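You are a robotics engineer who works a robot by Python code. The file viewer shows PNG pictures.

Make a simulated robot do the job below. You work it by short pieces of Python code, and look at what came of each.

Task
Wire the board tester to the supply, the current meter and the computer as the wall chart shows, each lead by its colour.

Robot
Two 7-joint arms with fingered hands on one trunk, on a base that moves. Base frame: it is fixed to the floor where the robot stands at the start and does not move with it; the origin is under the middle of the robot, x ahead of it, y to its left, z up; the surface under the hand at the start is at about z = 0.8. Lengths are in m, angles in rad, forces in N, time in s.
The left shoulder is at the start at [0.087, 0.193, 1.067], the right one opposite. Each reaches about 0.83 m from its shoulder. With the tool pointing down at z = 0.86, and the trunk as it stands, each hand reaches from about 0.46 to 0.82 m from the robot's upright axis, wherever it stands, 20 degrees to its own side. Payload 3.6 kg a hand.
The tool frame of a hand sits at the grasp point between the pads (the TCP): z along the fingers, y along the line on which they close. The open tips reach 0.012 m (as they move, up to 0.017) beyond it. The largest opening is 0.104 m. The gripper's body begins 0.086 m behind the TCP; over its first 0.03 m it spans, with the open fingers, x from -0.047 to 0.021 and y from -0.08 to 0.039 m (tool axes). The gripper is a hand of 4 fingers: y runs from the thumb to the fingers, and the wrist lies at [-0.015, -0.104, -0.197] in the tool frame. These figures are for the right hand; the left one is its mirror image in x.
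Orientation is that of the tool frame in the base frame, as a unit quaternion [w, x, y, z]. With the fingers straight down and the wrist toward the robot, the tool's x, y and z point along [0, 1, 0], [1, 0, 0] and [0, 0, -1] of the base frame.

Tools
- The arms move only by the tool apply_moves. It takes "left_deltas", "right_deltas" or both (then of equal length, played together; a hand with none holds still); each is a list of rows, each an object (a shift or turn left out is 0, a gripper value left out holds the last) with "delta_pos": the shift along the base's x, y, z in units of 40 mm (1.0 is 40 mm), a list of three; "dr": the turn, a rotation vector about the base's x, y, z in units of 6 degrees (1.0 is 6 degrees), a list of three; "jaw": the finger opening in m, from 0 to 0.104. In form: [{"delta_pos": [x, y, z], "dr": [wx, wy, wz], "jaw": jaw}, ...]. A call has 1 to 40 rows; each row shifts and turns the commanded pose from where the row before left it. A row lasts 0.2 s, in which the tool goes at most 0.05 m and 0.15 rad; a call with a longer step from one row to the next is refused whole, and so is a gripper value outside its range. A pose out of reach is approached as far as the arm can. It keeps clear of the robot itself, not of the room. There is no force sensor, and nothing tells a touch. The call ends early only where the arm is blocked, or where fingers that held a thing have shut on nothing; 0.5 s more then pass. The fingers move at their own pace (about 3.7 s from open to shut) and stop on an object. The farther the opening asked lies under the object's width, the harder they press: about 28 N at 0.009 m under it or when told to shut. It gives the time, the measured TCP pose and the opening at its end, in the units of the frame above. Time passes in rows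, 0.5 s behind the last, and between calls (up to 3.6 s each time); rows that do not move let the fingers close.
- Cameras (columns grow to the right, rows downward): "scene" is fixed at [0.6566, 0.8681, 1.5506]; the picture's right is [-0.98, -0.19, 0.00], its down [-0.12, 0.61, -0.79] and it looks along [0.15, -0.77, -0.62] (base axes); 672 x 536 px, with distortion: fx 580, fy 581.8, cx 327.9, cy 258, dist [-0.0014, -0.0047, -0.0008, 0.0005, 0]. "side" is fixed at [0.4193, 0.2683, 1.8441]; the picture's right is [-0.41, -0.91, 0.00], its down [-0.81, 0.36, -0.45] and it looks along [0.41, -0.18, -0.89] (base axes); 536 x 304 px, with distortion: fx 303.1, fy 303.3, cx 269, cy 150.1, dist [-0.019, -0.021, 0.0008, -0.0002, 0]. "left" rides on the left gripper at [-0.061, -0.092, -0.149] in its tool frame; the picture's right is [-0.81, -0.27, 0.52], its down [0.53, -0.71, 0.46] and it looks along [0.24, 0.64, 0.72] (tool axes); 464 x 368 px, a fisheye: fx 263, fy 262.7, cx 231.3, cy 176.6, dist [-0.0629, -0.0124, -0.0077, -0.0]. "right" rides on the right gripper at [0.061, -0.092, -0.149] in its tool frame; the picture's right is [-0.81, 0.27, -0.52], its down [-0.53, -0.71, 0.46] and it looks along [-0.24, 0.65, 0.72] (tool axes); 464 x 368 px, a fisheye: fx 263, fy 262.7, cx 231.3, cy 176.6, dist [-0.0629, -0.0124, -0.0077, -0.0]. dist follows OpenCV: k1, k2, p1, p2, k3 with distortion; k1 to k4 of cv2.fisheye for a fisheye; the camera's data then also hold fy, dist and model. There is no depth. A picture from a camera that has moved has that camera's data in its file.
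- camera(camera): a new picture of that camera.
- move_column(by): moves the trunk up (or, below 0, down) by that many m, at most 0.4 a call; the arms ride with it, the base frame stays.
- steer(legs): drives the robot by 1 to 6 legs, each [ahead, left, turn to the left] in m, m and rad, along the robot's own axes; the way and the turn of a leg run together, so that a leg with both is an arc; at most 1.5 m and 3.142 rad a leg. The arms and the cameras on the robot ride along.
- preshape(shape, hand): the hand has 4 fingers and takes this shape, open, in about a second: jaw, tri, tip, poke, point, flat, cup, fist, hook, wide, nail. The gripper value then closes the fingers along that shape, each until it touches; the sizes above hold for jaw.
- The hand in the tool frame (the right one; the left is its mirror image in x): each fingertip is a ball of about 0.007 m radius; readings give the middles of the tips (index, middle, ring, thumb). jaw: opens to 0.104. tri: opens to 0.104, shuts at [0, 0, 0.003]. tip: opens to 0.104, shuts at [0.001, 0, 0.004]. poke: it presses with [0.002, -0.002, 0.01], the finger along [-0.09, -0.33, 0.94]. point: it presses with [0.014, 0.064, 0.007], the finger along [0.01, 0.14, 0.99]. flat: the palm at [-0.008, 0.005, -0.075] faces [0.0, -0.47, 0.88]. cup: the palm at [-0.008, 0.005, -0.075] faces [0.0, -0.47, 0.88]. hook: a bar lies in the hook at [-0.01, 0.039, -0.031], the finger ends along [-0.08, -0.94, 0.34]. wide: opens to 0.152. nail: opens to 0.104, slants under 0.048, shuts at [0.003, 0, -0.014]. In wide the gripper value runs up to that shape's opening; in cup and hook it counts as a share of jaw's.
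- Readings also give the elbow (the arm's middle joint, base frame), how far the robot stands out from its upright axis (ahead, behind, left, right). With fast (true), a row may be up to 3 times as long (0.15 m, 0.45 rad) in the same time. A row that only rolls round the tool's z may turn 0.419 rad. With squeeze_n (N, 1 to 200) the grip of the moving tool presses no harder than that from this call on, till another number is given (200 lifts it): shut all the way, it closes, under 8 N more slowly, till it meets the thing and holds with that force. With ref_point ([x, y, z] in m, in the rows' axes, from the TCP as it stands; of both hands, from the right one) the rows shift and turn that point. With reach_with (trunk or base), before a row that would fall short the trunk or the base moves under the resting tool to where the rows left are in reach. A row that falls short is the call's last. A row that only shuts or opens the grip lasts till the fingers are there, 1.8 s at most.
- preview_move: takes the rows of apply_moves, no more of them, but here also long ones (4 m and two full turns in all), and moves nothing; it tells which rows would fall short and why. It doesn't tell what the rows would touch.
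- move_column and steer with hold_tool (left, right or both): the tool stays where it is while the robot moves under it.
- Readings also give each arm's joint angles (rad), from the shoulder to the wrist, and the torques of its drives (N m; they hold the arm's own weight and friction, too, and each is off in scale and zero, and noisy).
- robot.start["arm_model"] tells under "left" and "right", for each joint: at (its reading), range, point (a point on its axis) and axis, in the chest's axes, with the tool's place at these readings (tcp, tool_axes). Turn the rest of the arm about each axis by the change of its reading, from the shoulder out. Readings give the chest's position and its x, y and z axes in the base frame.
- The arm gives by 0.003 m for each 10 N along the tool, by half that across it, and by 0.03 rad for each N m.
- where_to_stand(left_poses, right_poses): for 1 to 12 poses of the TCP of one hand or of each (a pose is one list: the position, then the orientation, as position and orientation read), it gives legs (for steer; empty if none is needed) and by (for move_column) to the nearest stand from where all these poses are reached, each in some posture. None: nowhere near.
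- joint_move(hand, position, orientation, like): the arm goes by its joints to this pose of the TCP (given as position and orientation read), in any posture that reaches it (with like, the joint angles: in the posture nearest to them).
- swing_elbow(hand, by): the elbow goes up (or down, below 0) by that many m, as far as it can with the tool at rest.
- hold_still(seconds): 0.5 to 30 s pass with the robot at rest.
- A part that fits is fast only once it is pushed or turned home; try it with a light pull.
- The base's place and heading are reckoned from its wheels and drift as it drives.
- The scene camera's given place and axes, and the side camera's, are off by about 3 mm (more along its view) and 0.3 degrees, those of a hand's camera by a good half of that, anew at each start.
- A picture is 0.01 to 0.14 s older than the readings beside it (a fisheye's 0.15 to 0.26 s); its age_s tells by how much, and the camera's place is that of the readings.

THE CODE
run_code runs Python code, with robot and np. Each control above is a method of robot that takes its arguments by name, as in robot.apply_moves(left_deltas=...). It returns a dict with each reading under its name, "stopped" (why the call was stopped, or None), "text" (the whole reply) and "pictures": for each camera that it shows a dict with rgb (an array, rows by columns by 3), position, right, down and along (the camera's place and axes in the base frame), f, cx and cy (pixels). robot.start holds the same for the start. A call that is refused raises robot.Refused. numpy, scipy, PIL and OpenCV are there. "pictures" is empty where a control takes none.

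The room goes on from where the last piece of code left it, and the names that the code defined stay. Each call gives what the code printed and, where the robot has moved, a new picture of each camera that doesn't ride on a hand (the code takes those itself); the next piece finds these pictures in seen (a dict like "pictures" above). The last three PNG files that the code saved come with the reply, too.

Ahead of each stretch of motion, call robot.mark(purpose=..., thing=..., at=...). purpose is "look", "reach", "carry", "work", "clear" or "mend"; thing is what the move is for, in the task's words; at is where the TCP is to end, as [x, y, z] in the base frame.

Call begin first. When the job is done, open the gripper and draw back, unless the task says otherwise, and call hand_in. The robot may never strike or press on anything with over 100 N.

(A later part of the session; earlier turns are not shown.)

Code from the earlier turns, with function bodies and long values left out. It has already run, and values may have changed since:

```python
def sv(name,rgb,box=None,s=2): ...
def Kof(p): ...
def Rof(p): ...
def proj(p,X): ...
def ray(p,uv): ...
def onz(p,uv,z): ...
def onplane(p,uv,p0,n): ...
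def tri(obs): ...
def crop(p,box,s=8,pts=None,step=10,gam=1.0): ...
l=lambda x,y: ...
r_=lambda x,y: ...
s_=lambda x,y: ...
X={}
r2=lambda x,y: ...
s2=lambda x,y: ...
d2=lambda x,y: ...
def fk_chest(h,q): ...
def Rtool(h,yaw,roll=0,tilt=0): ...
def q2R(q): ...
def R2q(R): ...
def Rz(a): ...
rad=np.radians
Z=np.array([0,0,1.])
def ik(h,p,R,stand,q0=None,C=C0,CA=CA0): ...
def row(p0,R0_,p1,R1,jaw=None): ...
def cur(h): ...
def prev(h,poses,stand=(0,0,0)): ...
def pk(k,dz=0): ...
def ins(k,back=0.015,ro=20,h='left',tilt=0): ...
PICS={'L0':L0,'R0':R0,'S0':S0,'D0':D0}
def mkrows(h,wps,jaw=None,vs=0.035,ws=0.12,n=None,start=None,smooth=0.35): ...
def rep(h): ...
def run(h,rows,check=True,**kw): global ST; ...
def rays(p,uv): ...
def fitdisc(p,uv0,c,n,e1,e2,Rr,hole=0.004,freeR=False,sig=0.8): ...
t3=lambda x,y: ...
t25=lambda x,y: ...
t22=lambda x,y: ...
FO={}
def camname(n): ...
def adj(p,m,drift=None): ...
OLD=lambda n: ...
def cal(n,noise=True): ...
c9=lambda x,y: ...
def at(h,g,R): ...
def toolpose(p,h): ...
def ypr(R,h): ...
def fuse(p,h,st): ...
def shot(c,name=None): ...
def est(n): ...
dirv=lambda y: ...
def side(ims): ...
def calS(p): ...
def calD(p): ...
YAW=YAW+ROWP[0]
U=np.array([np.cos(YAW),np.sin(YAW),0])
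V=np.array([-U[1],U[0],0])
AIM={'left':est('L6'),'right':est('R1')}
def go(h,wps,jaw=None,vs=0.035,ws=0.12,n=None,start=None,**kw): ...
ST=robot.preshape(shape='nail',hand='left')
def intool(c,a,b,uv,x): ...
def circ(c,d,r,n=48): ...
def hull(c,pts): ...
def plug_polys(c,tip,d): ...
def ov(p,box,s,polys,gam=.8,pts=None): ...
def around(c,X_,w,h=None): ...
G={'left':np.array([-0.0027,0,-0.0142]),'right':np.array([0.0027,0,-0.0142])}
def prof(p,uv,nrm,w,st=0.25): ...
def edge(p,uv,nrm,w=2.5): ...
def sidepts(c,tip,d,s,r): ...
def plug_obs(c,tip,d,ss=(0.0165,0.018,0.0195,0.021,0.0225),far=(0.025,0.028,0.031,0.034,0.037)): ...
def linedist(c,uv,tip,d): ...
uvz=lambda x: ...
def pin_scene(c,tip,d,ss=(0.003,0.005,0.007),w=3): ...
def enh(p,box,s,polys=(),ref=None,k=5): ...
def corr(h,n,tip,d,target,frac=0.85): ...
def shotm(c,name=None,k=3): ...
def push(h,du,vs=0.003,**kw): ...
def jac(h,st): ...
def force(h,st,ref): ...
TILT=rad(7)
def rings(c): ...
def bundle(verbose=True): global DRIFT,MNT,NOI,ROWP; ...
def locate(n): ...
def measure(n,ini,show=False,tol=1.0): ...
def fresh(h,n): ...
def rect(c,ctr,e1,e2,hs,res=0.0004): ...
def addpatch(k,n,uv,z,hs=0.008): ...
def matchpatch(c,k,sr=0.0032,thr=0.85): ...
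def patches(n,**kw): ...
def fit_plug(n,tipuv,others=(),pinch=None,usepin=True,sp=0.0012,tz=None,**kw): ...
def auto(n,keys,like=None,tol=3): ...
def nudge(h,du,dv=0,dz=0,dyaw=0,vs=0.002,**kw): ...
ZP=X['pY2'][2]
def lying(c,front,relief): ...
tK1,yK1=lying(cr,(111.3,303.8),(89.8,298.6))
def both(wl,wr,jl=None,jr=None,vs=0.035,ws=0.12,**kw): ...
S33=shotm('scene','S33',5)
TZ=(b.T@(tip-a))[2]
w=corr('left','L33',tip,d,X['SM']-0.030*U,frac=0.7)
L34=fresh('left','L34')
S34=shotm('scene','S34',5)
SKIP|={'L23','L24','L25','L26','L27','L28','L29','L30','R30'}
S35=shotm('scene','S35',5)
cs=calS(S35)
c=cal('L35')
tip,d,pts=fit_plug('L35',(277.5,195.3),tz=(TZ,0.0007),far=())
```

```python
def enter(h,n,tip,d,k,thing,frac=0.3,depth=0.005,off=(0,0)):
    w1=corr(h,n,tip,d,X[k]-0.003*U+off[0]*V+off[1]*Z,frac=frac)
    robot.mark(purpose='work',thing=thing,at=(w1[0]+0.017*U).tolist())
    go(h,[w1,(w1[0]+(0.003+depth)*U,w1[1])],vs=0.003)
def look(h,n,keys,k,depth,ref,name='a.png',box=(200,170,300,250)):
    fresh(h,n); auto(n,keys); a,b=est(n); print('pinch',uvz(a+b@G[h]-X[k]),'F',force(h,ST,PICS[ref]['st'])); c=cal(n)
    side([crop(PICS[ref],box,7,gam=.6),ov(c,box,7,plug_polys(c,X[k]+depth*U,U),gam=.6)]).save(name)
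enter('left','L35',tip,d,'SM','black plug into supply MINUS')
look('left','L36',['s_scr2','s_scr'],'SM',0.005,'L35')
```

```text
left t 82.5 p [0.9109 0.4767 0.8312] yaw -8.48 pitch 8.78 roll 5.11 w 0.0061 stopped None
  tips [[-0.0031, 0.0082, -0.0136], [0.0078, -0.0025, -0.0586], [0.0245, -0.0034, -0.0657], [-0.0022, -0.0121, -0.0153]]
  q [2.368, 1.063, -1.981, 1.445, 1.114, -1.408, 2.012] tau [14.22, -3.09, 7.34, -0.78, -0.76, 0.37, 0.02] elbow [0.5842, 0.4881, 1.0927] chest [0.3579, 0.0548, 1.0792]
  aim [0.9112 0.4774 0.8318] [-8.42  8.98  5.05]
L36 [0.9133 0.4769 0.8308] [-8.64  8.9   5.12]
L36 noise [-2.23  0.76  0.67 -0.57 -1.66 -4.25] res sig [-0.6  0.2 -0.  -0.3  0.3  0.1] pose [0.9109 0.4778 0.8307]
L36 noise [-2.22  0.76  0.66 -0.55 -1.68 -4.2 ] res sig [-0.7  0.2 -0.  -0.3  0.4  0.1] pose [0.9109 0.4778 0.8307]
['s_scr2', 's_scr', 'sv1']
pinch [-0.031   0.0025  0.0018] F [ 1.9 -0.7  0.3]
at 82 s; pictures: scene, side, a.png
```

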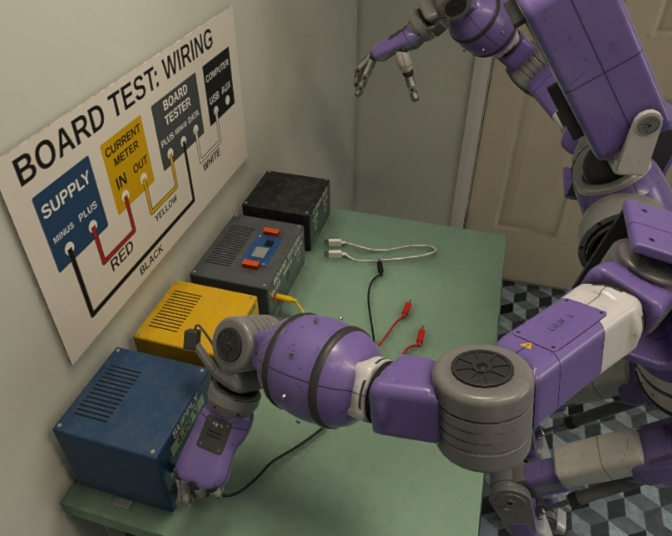

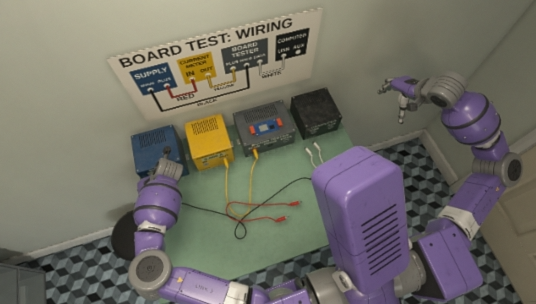

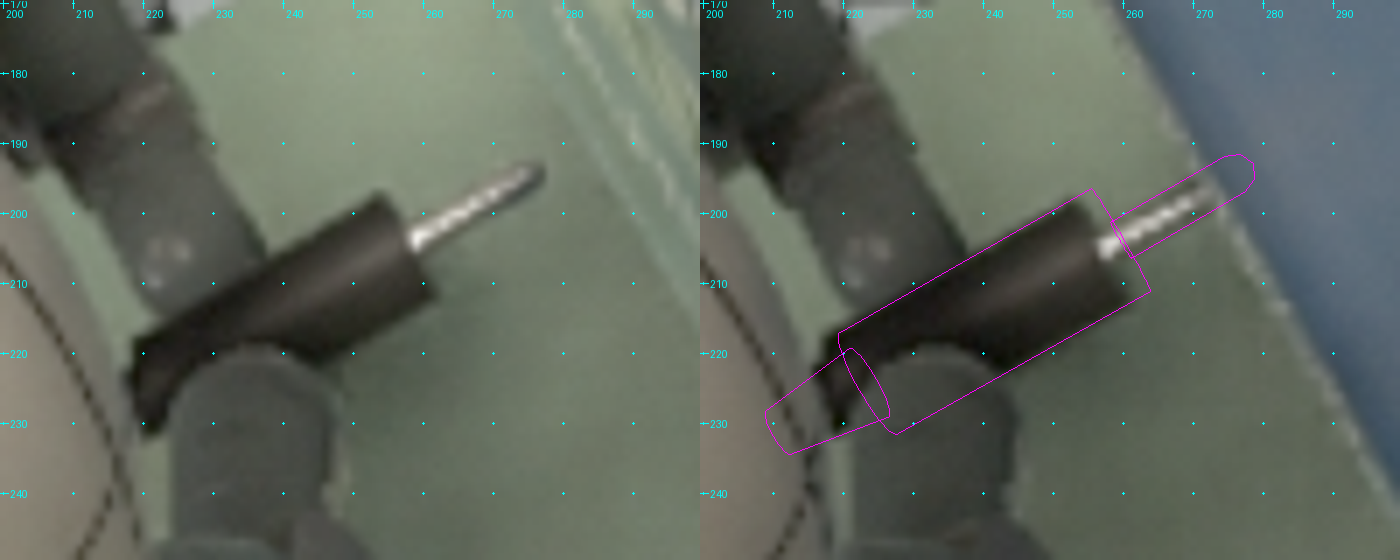

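```python
S36=shotm('scene','S36')
nudge('left',18,0,-0.7,vs=0.004,squeeze_n=200)
look('left','L37',['s_scr2','s_scr'],'SM',0.014,'L35'); S37=shotm('scene','S37')
side([crop(S36,(190,460,260,520),10,gam=.6),crop(S37,(190,460,260,520),10,gam=.6)]).save('b.png')
```

```text
left t 84.0 p [0.9235 0.4755 0.8322] yaw -8.14 pitch 8.76 roll 5.03 w 0.0053 stopped None
  tips [[-0.0036, 0.009, -0.0129], [0.0078, -0.0025, -0.0586], [0.0245, -0.0034, -0.0657], [0.0006, -0.011, -0.016]]
  q [2.346, 1.016, -1.967, 1.367, 1.127, -1.398, 1.99] tau [17.66, -6.51, 10.12, -1.83, -2.29, 3.72, 0.46] elbow [0.5957, 0.4795, 1.09] chest [0.3558, 0.0551, 1.079]
  aim [0.9291 0.4757 0.8311] [-8.42  8.98  5.05]
L37 [0.9247 0.4773 0.8326] [-8.16  8.75  4.84]
L37 noise [ -1.17  -0.02  -0.4   -0.57  -1.87 -17.41] res sig [-0.5  0.2  0.3 -0.1] pose [0.9239 0.4774 0.8333]
L37 noise [ -1.42  -0.62  -0.84  -0.1   -1.95 -15.03] res sig [-0.5  0.   0.3 -0.1] pose [0.924  0.4778 0.8341]
['s_scr2', 's_scr']
pinch [-0.018   0.0037  0.0052] F [19.4  1.6 -2.1]
at 84 s; pictures: scene, side, a.png, b.png
```

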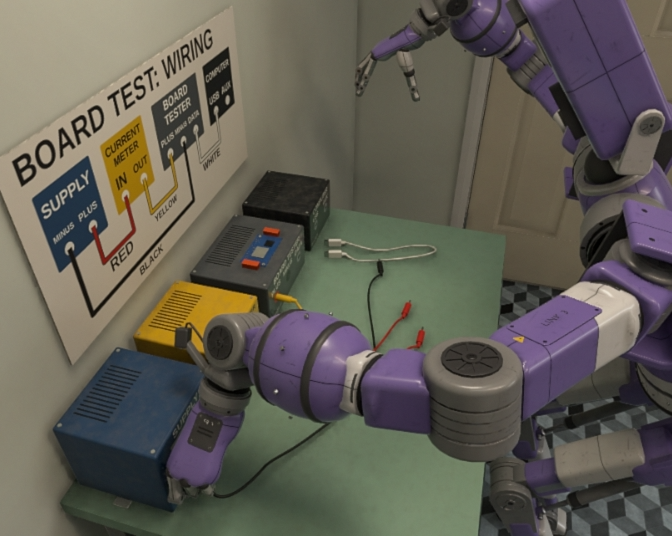

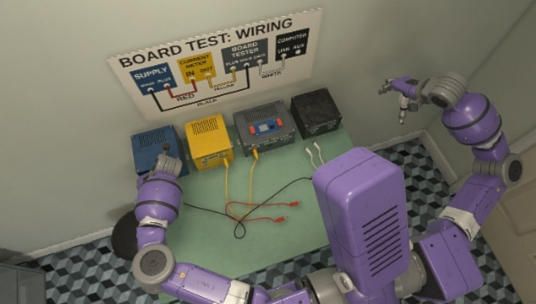

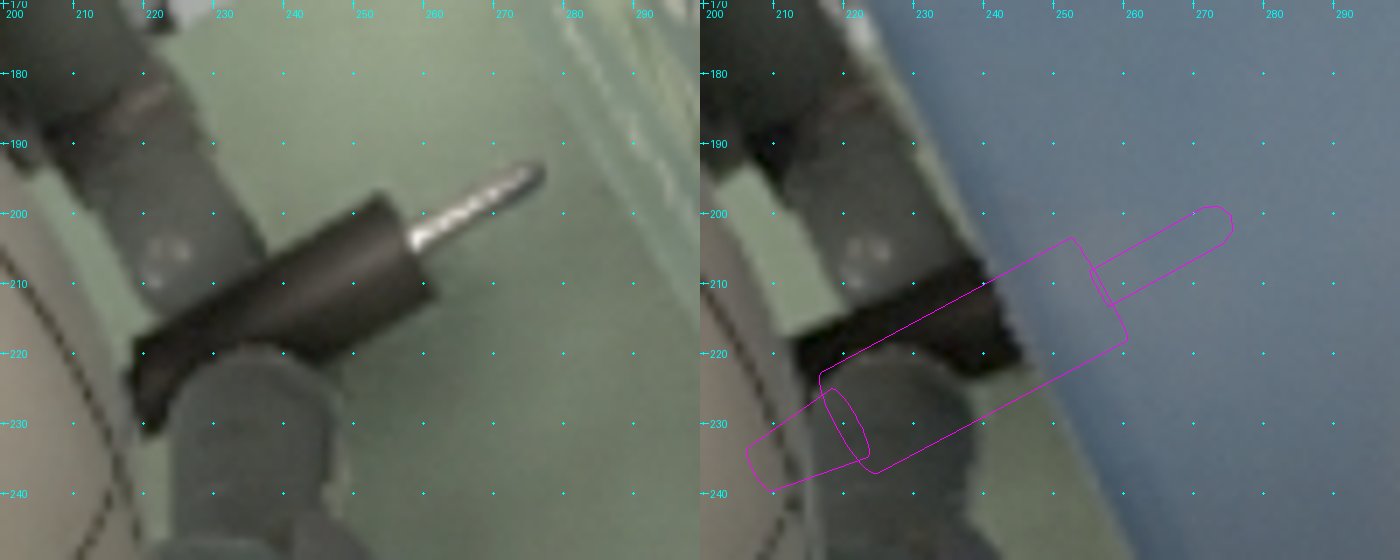

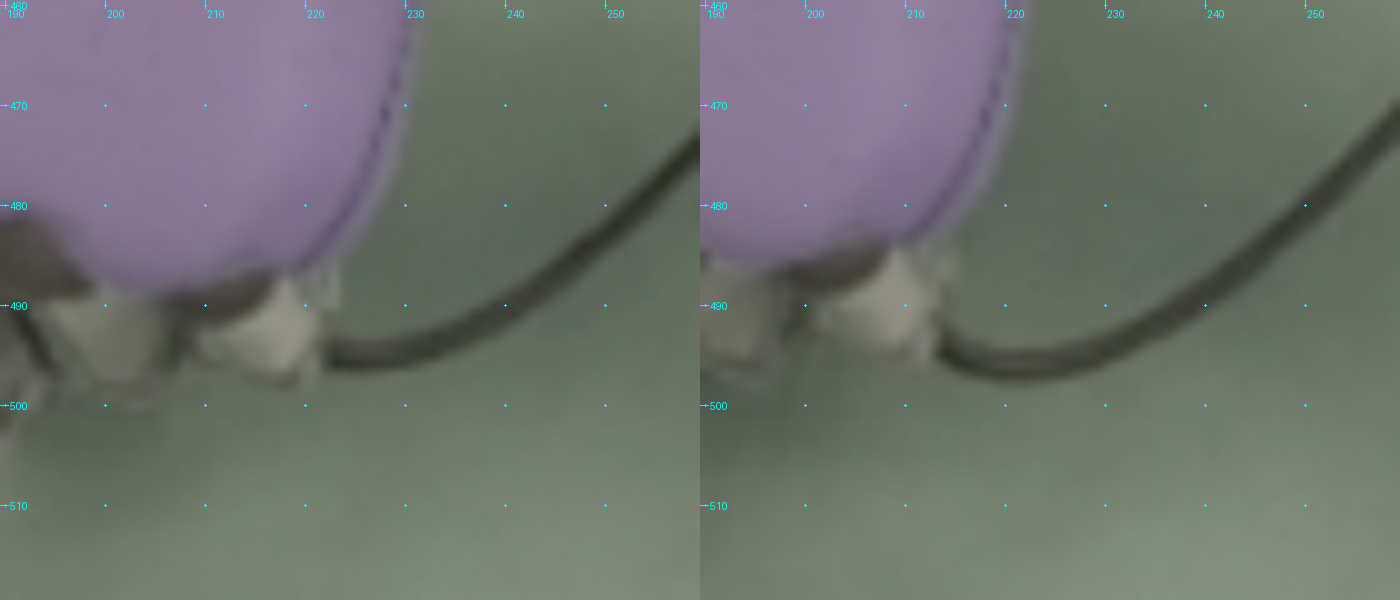

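```python
p,R=AIM['left']
go('left',[(p-0.003*U-0.003*Z-0.001*V,R),(p+0.002*U-0.0038*Z-0.001*V,R)],vs=0.0025)
look('left','L38',['s_scr2','s_scr'],'SM',0.014,'L35'); S38=shotm('scene','S38')
side([crop(S37,(190,460,260,520),10,gam=.6),crop(S38,(190,460,260,520),10,gam=.6)]).save('b.png')
c=cal('L38'); ov(c,(150,0,464,368),3,rings(c),pts=proj(c,X['sv1'])).save('c.png')
```

```text
left t 85.3 p [0.9244 0.4756 0.8302] yaw -8.00 pitch 9.11 roll 5.13 w 0.0059 stopped None
  tips [[-0.0036, 0.009, -0.0129], [0.0078, -0.0025, -0.0586], [0.0245, -0.0034, -0.0657], [0.0013, -0.0111, -0.0169]]
  q [2.339, 1.011, -1.962, 1.36, 1.124, -1.395, 1.991] tau [15.57, -7.13, 9.01, -1.59, -1.87, 3.89, 0.36] elbow [0.5974, 0.4814, 1.0886] chest [0.3553, 0.055, 1.079]
  aim [0.931  0.4746 0.8273] [-8.42  8.98  5.05]
L38 [0.925  0.4763 0.8299] [-8.11  9.03  4.87]
L38 noise [-0.38  0.06 -0.16 -0.77 -3.69 -6.88] res sig [-1.  -0.3  0.5 -0.3  0.1  0.7] pose [0.9242 0.4764 0.8303]
L38 noise [-0.46  0.09 -0.18 -0.65 -3.35 -6.22] res sig [-1.  -0.2  0.5 -0.3  0.2  0.6] pose [0.9242 0.4764 0.8303]
['s_scr2', 's_scr', 'sv1']
pinch [-0.0177  0.0023  0.0014] F [20.3  1.2 -6.6]
at 85 s; pictures: scene, side, a.png, b.png, c.png
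```

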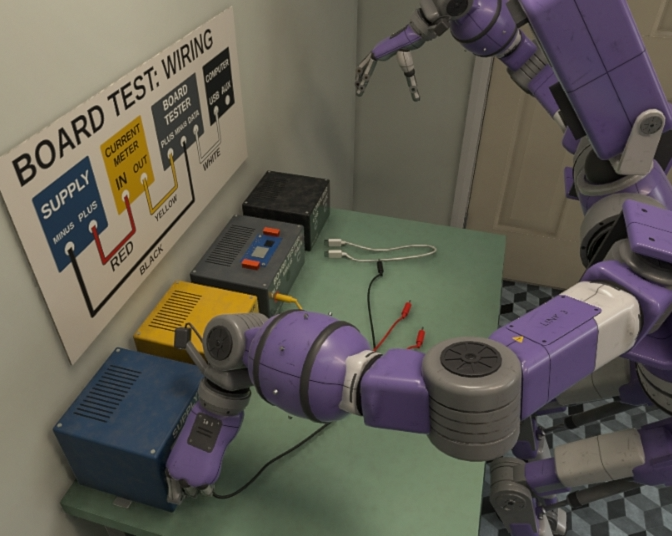

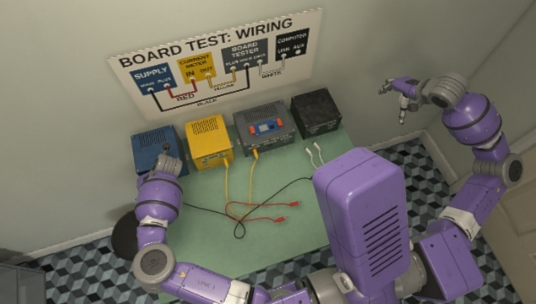

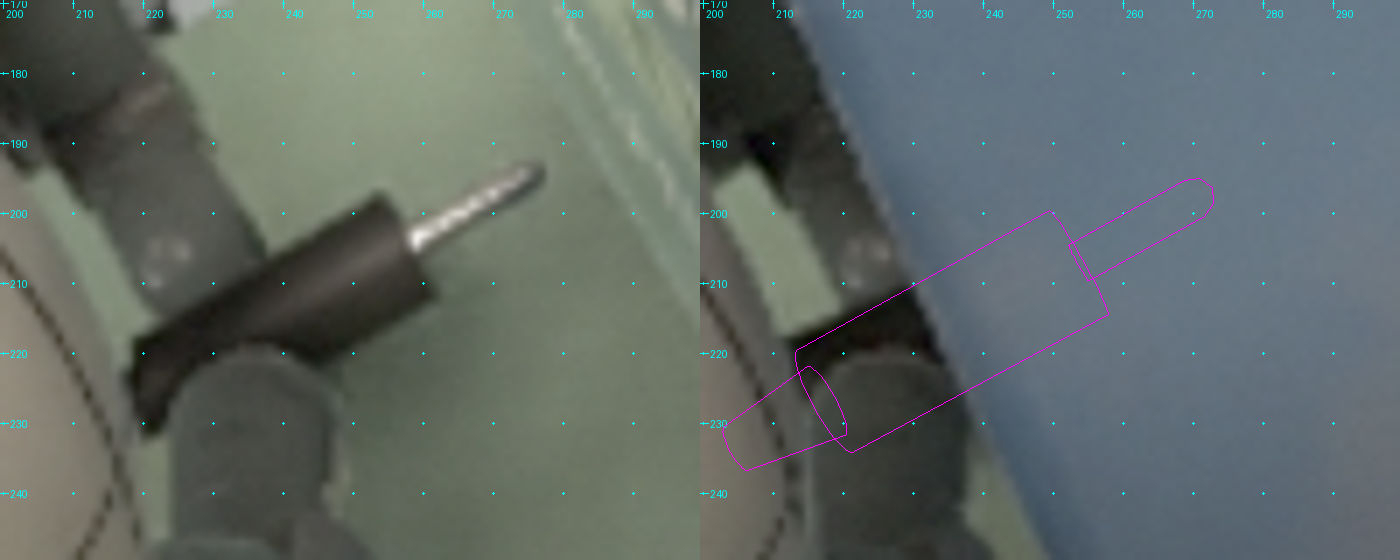

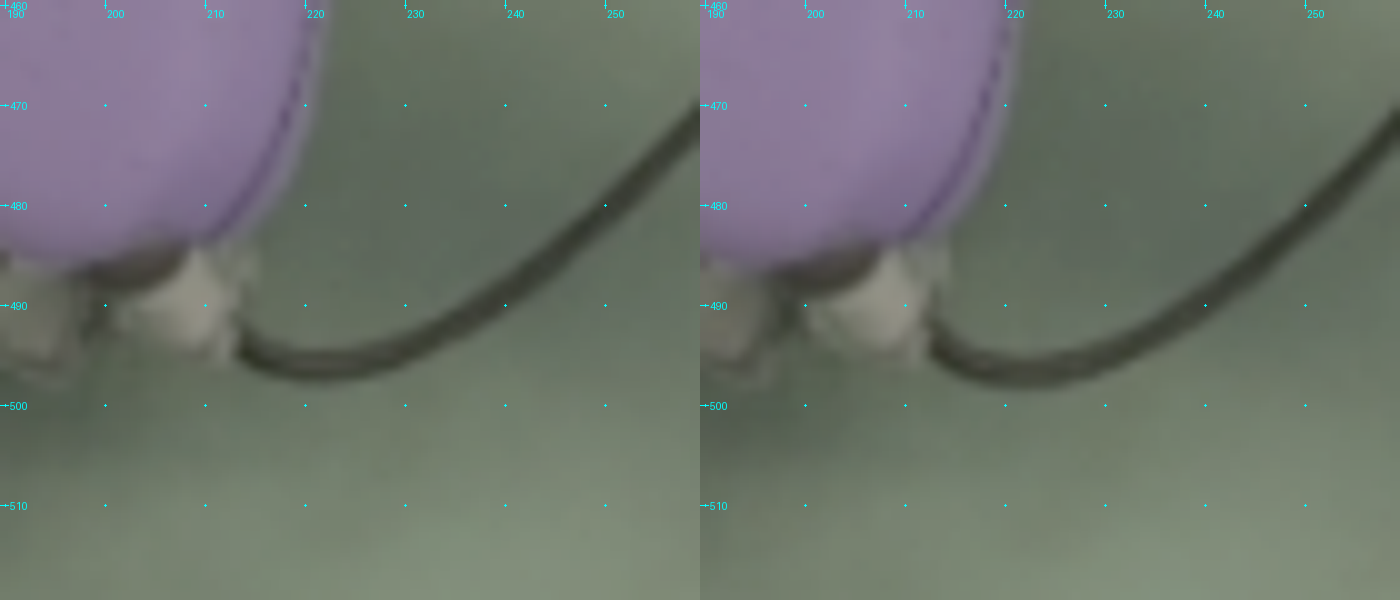

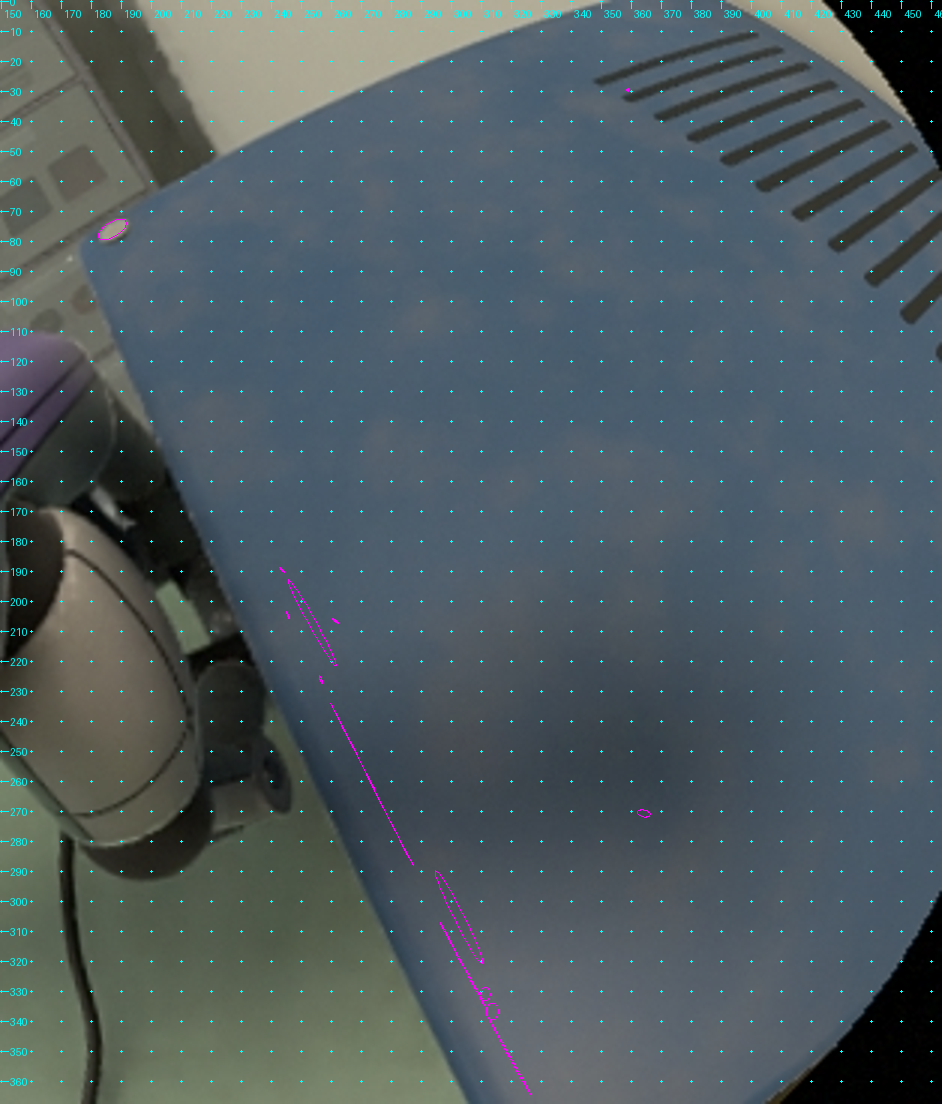

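```python
nudge('left',-12.5,0.8,3.3,vs=0.004,squeeze_n=9)
look('left','L39',['s_scr2','s_scr'],'SM',0.014,'L35'); S39=shotm('scene','S39')
side([crop(S38,(190,460,260,520),10,gam=.6),crop(S39,(190,460,260,520),10,gam=.6)]).save('b.png')
```

```text
left t 86.7 p [0.9214 0.4754 0.832 ] yaw -8.71 pitch 9.12 roll 4.84 w 0.0052 stopped None
  tips [[-0.0047, 0.0089, -0.0133], [0.0078, -0.0025, -0.0586], [0.0245, -0.0034, -0.0657], [-0.002, -0.0127, -0.0158]]
  q [2.381, 1.03, -2.009, 1.403, 1.131, -1.384, 2.007] tau [12.1, -1.32, 5.19, -0.67, -0.02, -0.88, -0.26] elbow [0.5928, 0.485, 1.0932] chest [0.3582, 0.0537, 1.0785]
  aim [0.9186 0.4765 0.8306] [-8.42  8.98  5.05]
L39 [0.9227 0.4762 0.8322] [-8.82  9.21  4.68]
L39 noise [ 0.    0.74  0.63 -0.11 -0.04 -3.25] res sig [-0.4  0.4 -0.1 -0.5  0.5 -0.2] pose [0.9223 0.476  0.8313]
L39 noise [ 0.    0.74  0.63 -0.15 -0.09 -3.22] res sig [-0.4  0.4 -0.1 -0.5  0.5 -0.2] pose [0.9223 0.476  0.8313]
['s_scr2', 's_scr', 'sv1']
pinch [-0.0196  0.0017  0.0024] F [-4.5 -0.5 -1.5]
at 87 s; pictures: scene, side, a.png, b.png
```

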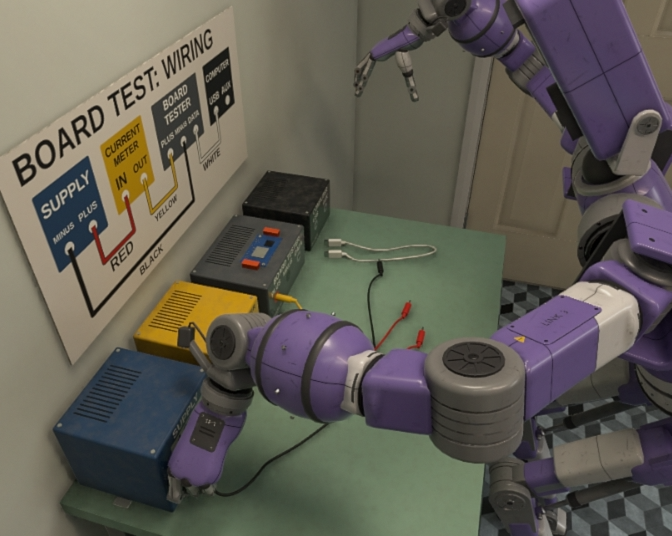

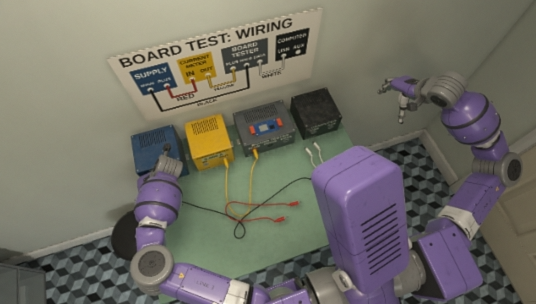

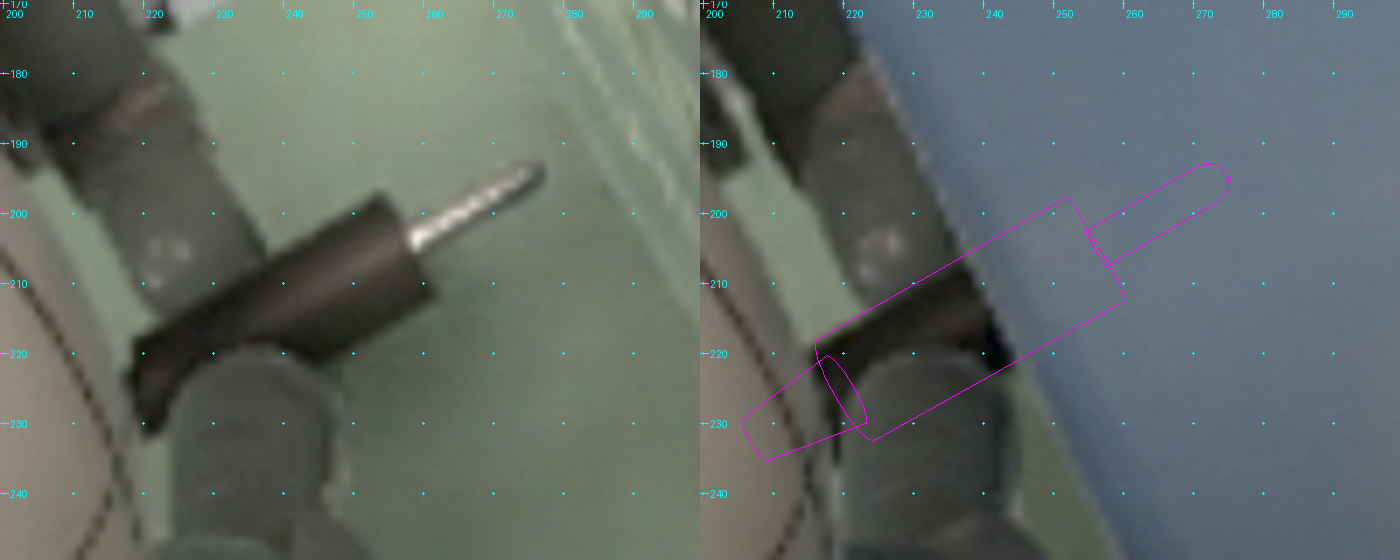

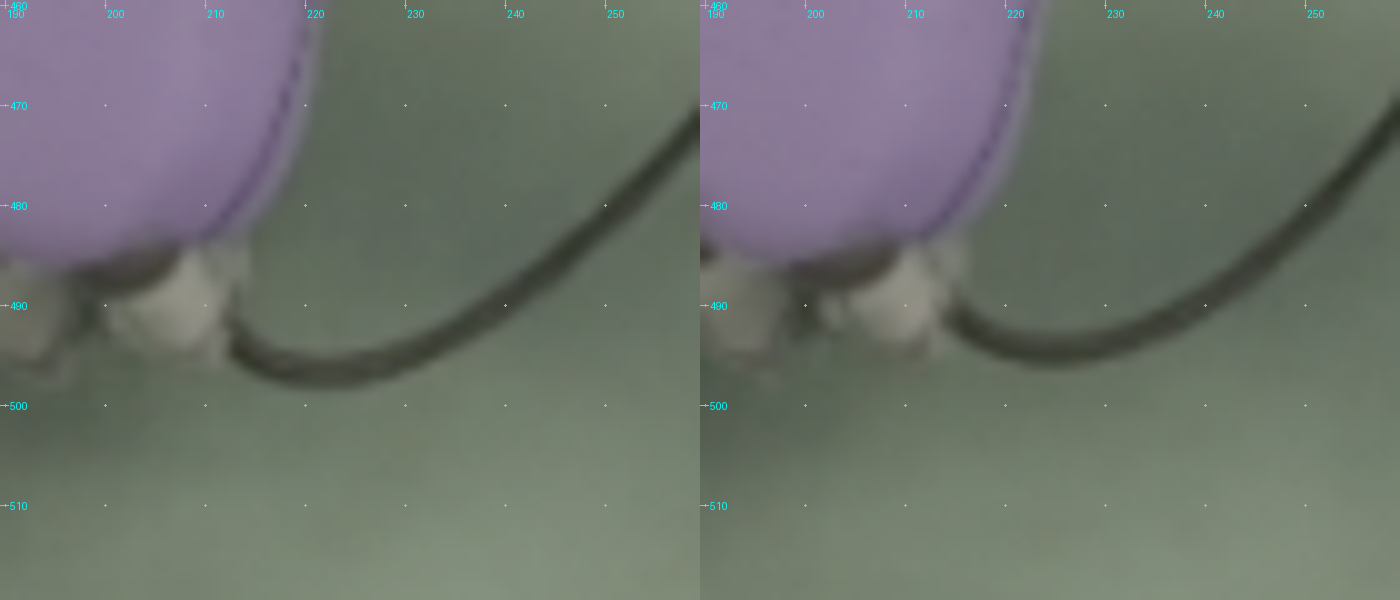

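```python
R39=shotm('right','R39'); auto('R39',['DATA','USB','AUX','t_scr2','c_scr1']); cr=cal('R39'); cs=calS(S39)
side([ov(cr,around(cr,tK1-.025*dirv(yK1),22),14,plug_polys(cr,tK1,dirv(yK1))),ov(cs,around(cs,tK1-.025*dirv(yK1),15),20,plug_polys(cs,tK1,dirv(yK1)))]).save('a.png')
```

```text
R39 noise [ 0.05 -0.03  1.03  0.96  1.84 -4.02] res sig [ 0.5 -0.6  0.3 -0.4 -0.1 -0.2 -0.2  0.7  0.   0.3 -0.5  0.1  0.2  0. ] pose [ 0.7706 -0.3011  1.0713]
R39 noise [ 0.05 -0.04  1.04  0.95  1.85 -4.03] res sig [ 0.5 -0.6  0.3 -0.4 -0.1 -0.2 -0.2  0.6 -0.   0.3 -0.5  0.1  0.2  0. ] pose [ 0.7706 -0.3011  1.0712]
['DATA', 'USB', 'AUX', 't_scr2', 'c_scr1', 'chip1', 'chip2']
at 87 s; pictures: a.png
```

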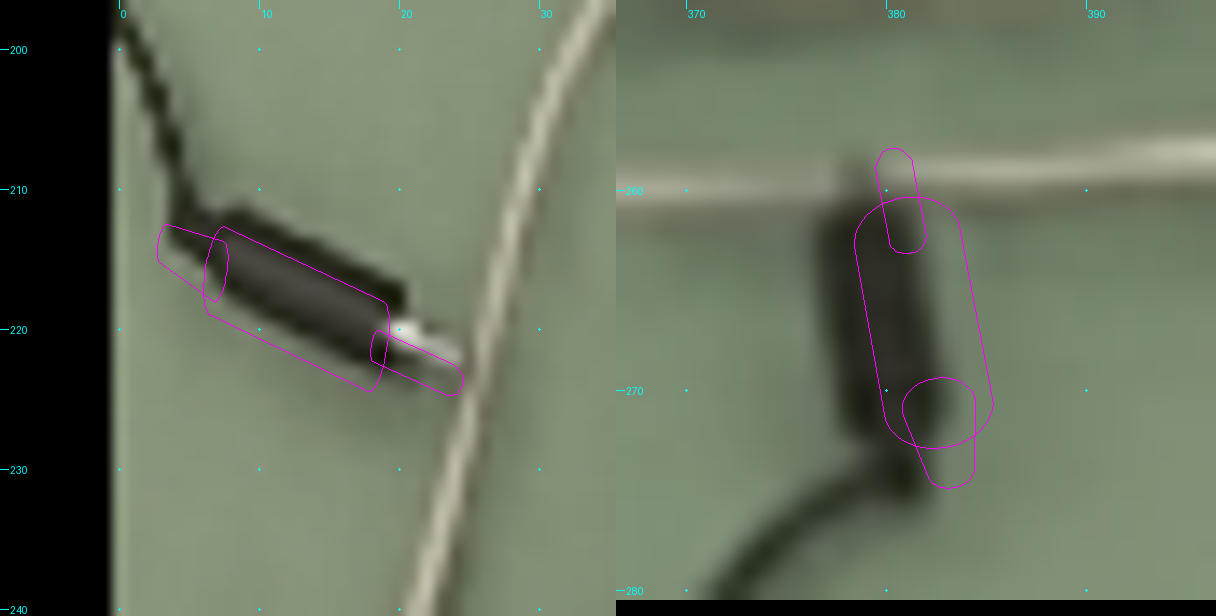

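```python
def release(h,thing):
    robot.mark(purpose='clear',thing=thing,at=AIM[h][0].tolist())
    run(h,[{'jaw':0.0195}],check=False); AIM[h]=cur(h)
release('left','black plug in supply MINUS'); p,R=AIM['left']
tK1=tK1+[0.0038,0.0005,0]; yK1=-77
RK1=Rtool('left',rad(yK1+1),0,TILT); gK1=tK1-0.0345*dirv(yK1); gK1[2]=ZP-0.002
robot.mark(purpose='reach',thing='black lead, second plug',at=at('left',gK1,RK1)[0].tolist())
go('left',[(p-0.014*U+0.05*Z,R),at('left',gK1+0.08*Z+[0.02,0.06,0],Rtool('left',rad(-70),0,TILT)),at('left',gK1+0.026*Z,RK1)],vs=0.04)
L40=fresh('left','L40'); auto('L40',['TM','DATA','USB','AUX']); sv('a.png',L40['rgb'],None,3)
S40=shotm('scene','S40'); cs=calS(S40)
c=cal('L40'); side([ov(c,(200,180,300,260),8,plug_polys(c,tK1,dirv(yK1)),gam=.6),ov(cs,around(cs,X['SM']-.02*U,22),14,plug_polys(cs,X['SM']+.014*U,U),gam=.6)]).save('b.png')
```

```text
left t 88.2 p [0.92   0.4761 0.8292] yaw -8.60 pitch 9.00 roll 4.86 w 0.02 stopped None
  tips [[-0.0032, 0.0171, -0.0137], [0.0096, -0.0038, -0.048], [0.0245, -0.007, -0.0559], [-0.0022, -0.0182, -0.0156]]
  q [2.381, 1.035, -2.009, 1.408, 1.129, -1.384, 2.007] tau [14.33, -2.38, 6.45, -1.19, -0.61, -0.16, -0.07] elbow [0.5898, 0.4876, 1.0952] chest [0.3578, 0.0538, 1.0785]
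left t 92.2 p [ 0.7382 -0.0459  0.8126] yaw -76.24 pitch 6.93 roll 0.10 w 0.0199 stopped None
  tips [[-0.0032, 0.0171, -0.0137], [0.0082, -0.0035, -0.0469], [0.0245, -0.007, -0.0559], [-0.0022, -0.0182, -0.0156]]
  q [2.323, 0.117, -1.904, 2.009, 1.002, -1.552, 2.339] tau [14.55, 1.46, 6.7, -0.08, -0.69, -0.29, -0.02] elbow [0.7, 0.2281, 1.1049] chest [0.3579, 0.0552, 1.0789]
  aim [ 0.7372 -0.0484  0.8145] [-76.   7.  -0.]
L40 [ 0.7392 -0.0462  0.8135] [-76.29   6.98   0.1 ]
L40 noise [ 0.83  0.54  0.04 -1.03  0.39  0.32] res sig [-0.6  0.1  0.7  0.   0.1 -0.1 -0.1  0. ] pose [ 0.7385 -0.0468  0.8128]
L40 noise [ 1.2   0.79 -0.1  -0.6  -0.39 -1.64] res sig [-0.2 -0.7  1.  -0.5  0.1  0.  -0.1  0.4 -0.6  1.7 -0.2 -0.4] pose [ 0.7383 -0.047   0.8127]
['TM', 'DATA', 'USB', 'AUX', 'chip1', 'chip2']
at 92 s; pictures: scene, side, a.png, b.png
```

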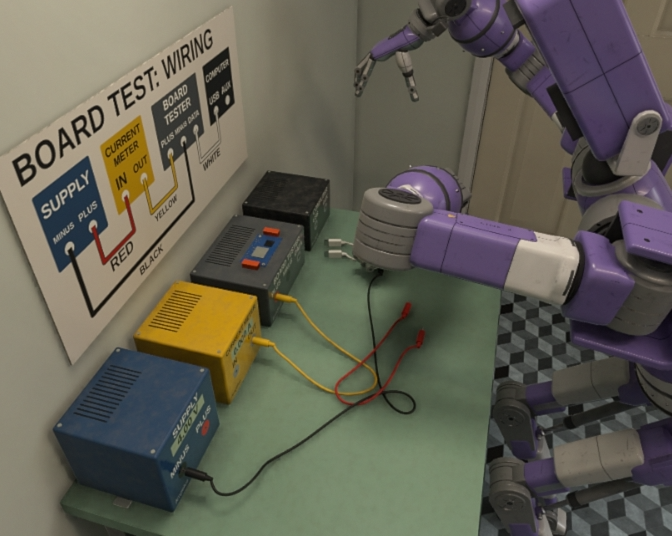

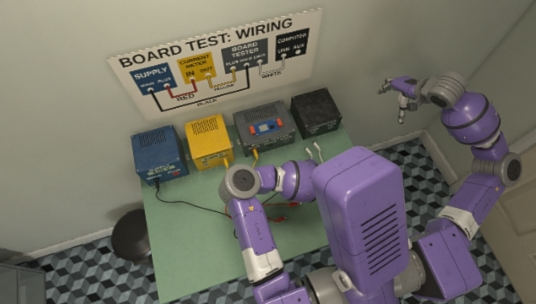

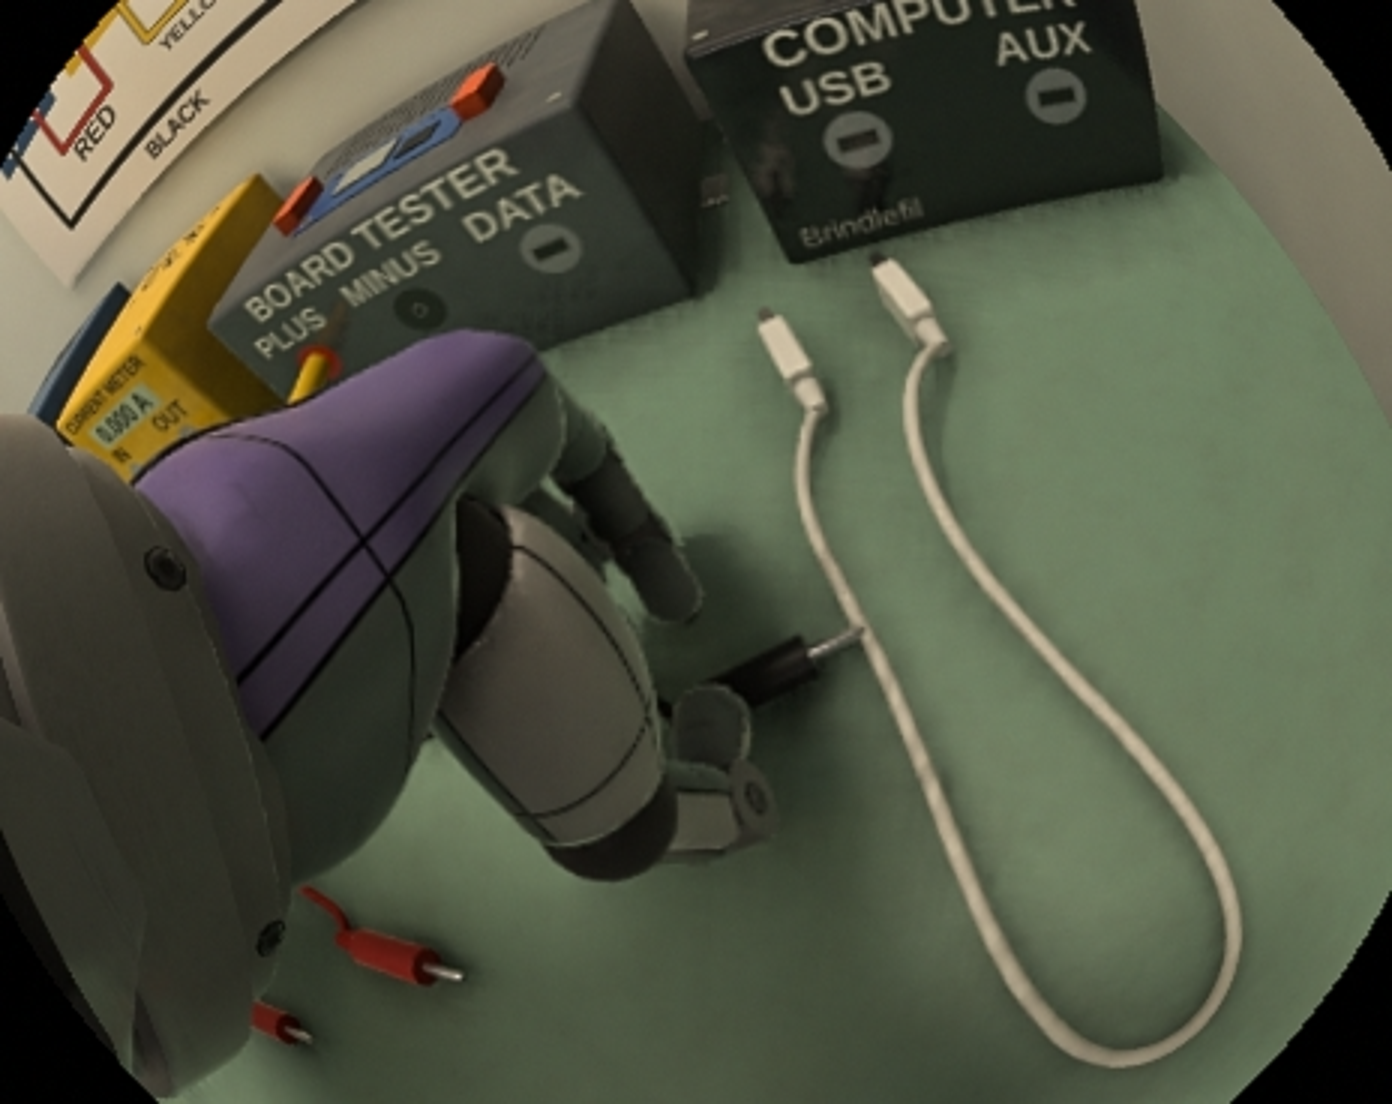

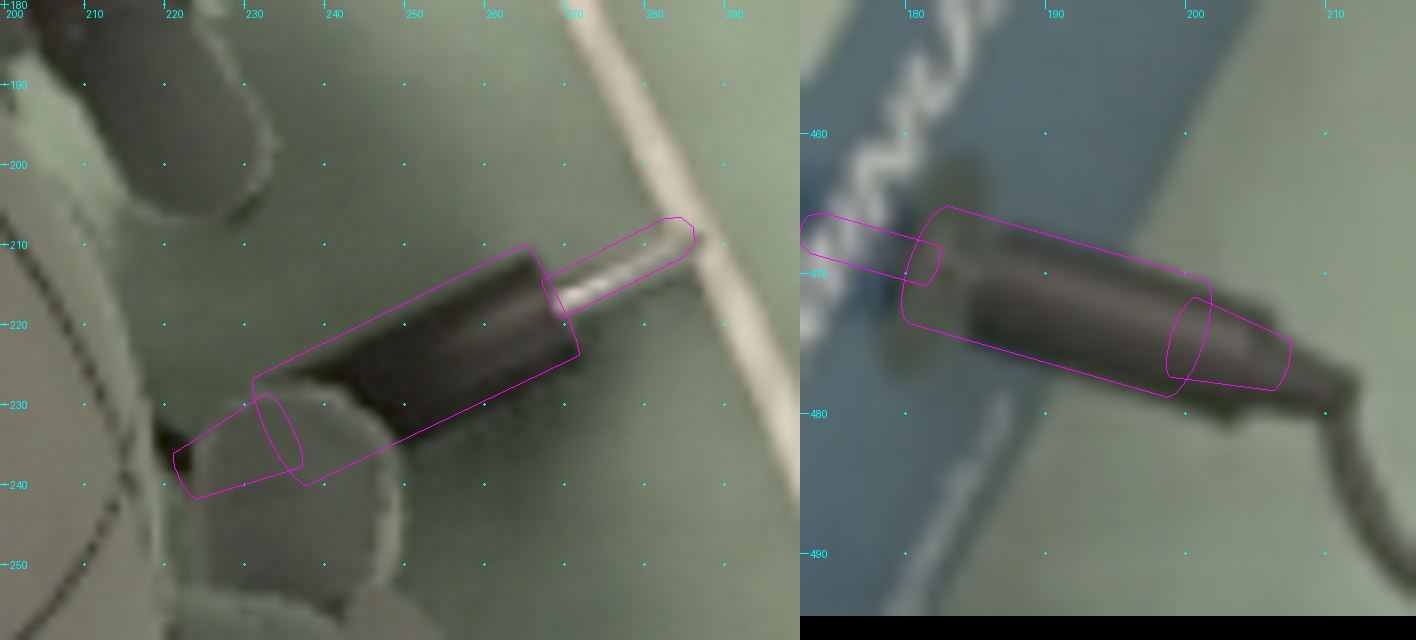

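```python
f=onz(c,np.array([269.3,217.8]),ZP); AIM['left']=est('L40')
g=f-0.0205*dirv(yK1)+0.0008*RK1[:,1]; g[2]=ZP-0.0015
go('left',[at('left',g,RK1)],vs=0.009)
run('left',[{'jaw':0.0}],check=False,squeeze_n=5)
assert 0.008<ST['left_grip_width']<0.013 and ST['left_position'][2]<0.7935
RI=Rtool('left',YAW-rad(1),rad(3),rad(9))
robot.mark(purpose='carry',thing='black lead, second plug to board tester MINUS',at=at('left',X['TM']-0.04*U,RI)[0].tolist())
go('left',[at('left',g+0.016*Z,RK1)],n=2,squeeze_n=13)
assert ST['left_grip_width']>0.0045
go('left',[at('left',g+0.042*Z+[0.02,0.01,0],Rtool('left',rad(-68),0,TILT)),at('left',X['TM']-0.07*U,RI)],vs=0.02,ws=0.12)
L41=fresh('left','L41'); S41=shotm('scene','S41',5); cs=calS(S41); R41=shotm('right','R41')
sv('a.png',L41['rgb'],None,2.5)
side([crop(L41,(210,170,300,240),9,gam=.6),crop(S41,around(cs,X['TM']-0.036*U,14),22,gam=.7)]).save('b.png')
```

```text
left t 93.4 p [ 0.7378 -0.0489  0.7916] yaw -76.16 pitch 7.09 roll 0.13 w 0.0201 stopped None
  tips [[-0.0025, 0.0172, -0.0144], [0.0082, -0.0035, -0.0469], [0.0245, -0.007, -0.0559], [-0.0022, -0.0182, -0.0156]]
  q [2.279, 0.098, -1.932, 1.991, 0.953, -1.548, 2.363] tau [11.96, 0.32, 5.1, 0.1, -0.31, -0.12, -0.06] elbow [0.7033, 0.2245, 1.0905] chest [0.3578, 0.0551, 1.0789]
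  aim [ 0.7372 -0.0487  0.789 ] [-76.   7.  -0.]
left t 94.7 p [ 0.7367 -0.05    0.7917] yaw -76.08 pitch 7.02 roll 0.04 w 0.0093 stopped None
  tips [[-0.0039, 0.01, -0.0144], [0.0085, -0.0039, -0.0504], [0.0247, -0.0065, -0.0589], [-0.0031, -0.0129, -0.0157]]
  q [2.278, 0.098, -1.934, 1.991, 0.949, -1.548, 2.365] tau [12.9, 0.37, 5.66, 0.31, -0.32, -0.27, -0.02] elbow [0.703, 0.225, 1.0873] chest [0.3577, 0.0552, 1.0789]
left t 95.6 p [ 0.7376 -0.0498  0.8073] yaw -76.17 pitch 6.93 roll 0.11 w 0.0065 stopped None
  tips [[-0.0041, 0.0096, -0.0142], [0.0087, -0.0036, -0.0581], [0.0249, -0.0055, -0.0651], [-0.0026, -0.012, -0.0158]]
  q [2.3, 0.108, -1.902, 2.002, 0.983, -1.564, 2.344] tau [13.99, 0.97, 6.73, -0.56, -0.57, -0.45, -0.04] elbow [0.7014, 0.2257, 1.0985] chest [0.3579, 0.0551, 1.0789]
  aim [ 0.7372 -0.0487  0.805 ] [-76.   7.  -0.]
left t 98.5 p [0.8317 0.0545 0.8295] yaw -5.88 pitch 9.22 roll 2.75 w 0.0065 stopped None
  tips [[-0.0041, 0.0096, -0.0142], [0.0087, -0.0036, -0.0581], [0.0249, -0.0055, -0.0651], [-0.002, -0.0118, -0.0158]]
  q [2.265, 0.152, -1.815, 1.51, 1.389, -1.892, 2.92] tau [16.65, 0.22, 6.18, -0.96, -0.39, -0.56, -0.08] elbow [0.704, 0.2394, 1.0872] chest [0.3587, 0.0543, 1.0778]
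  aim [0.833  0.0554 0.8286] [-5.81  8.99  3.04]
L41 [0.8324 0.0556 0.8288] [-5.81  9.26  2.74]
at 98 s; pictures: scene, side, a.png, b.png
```

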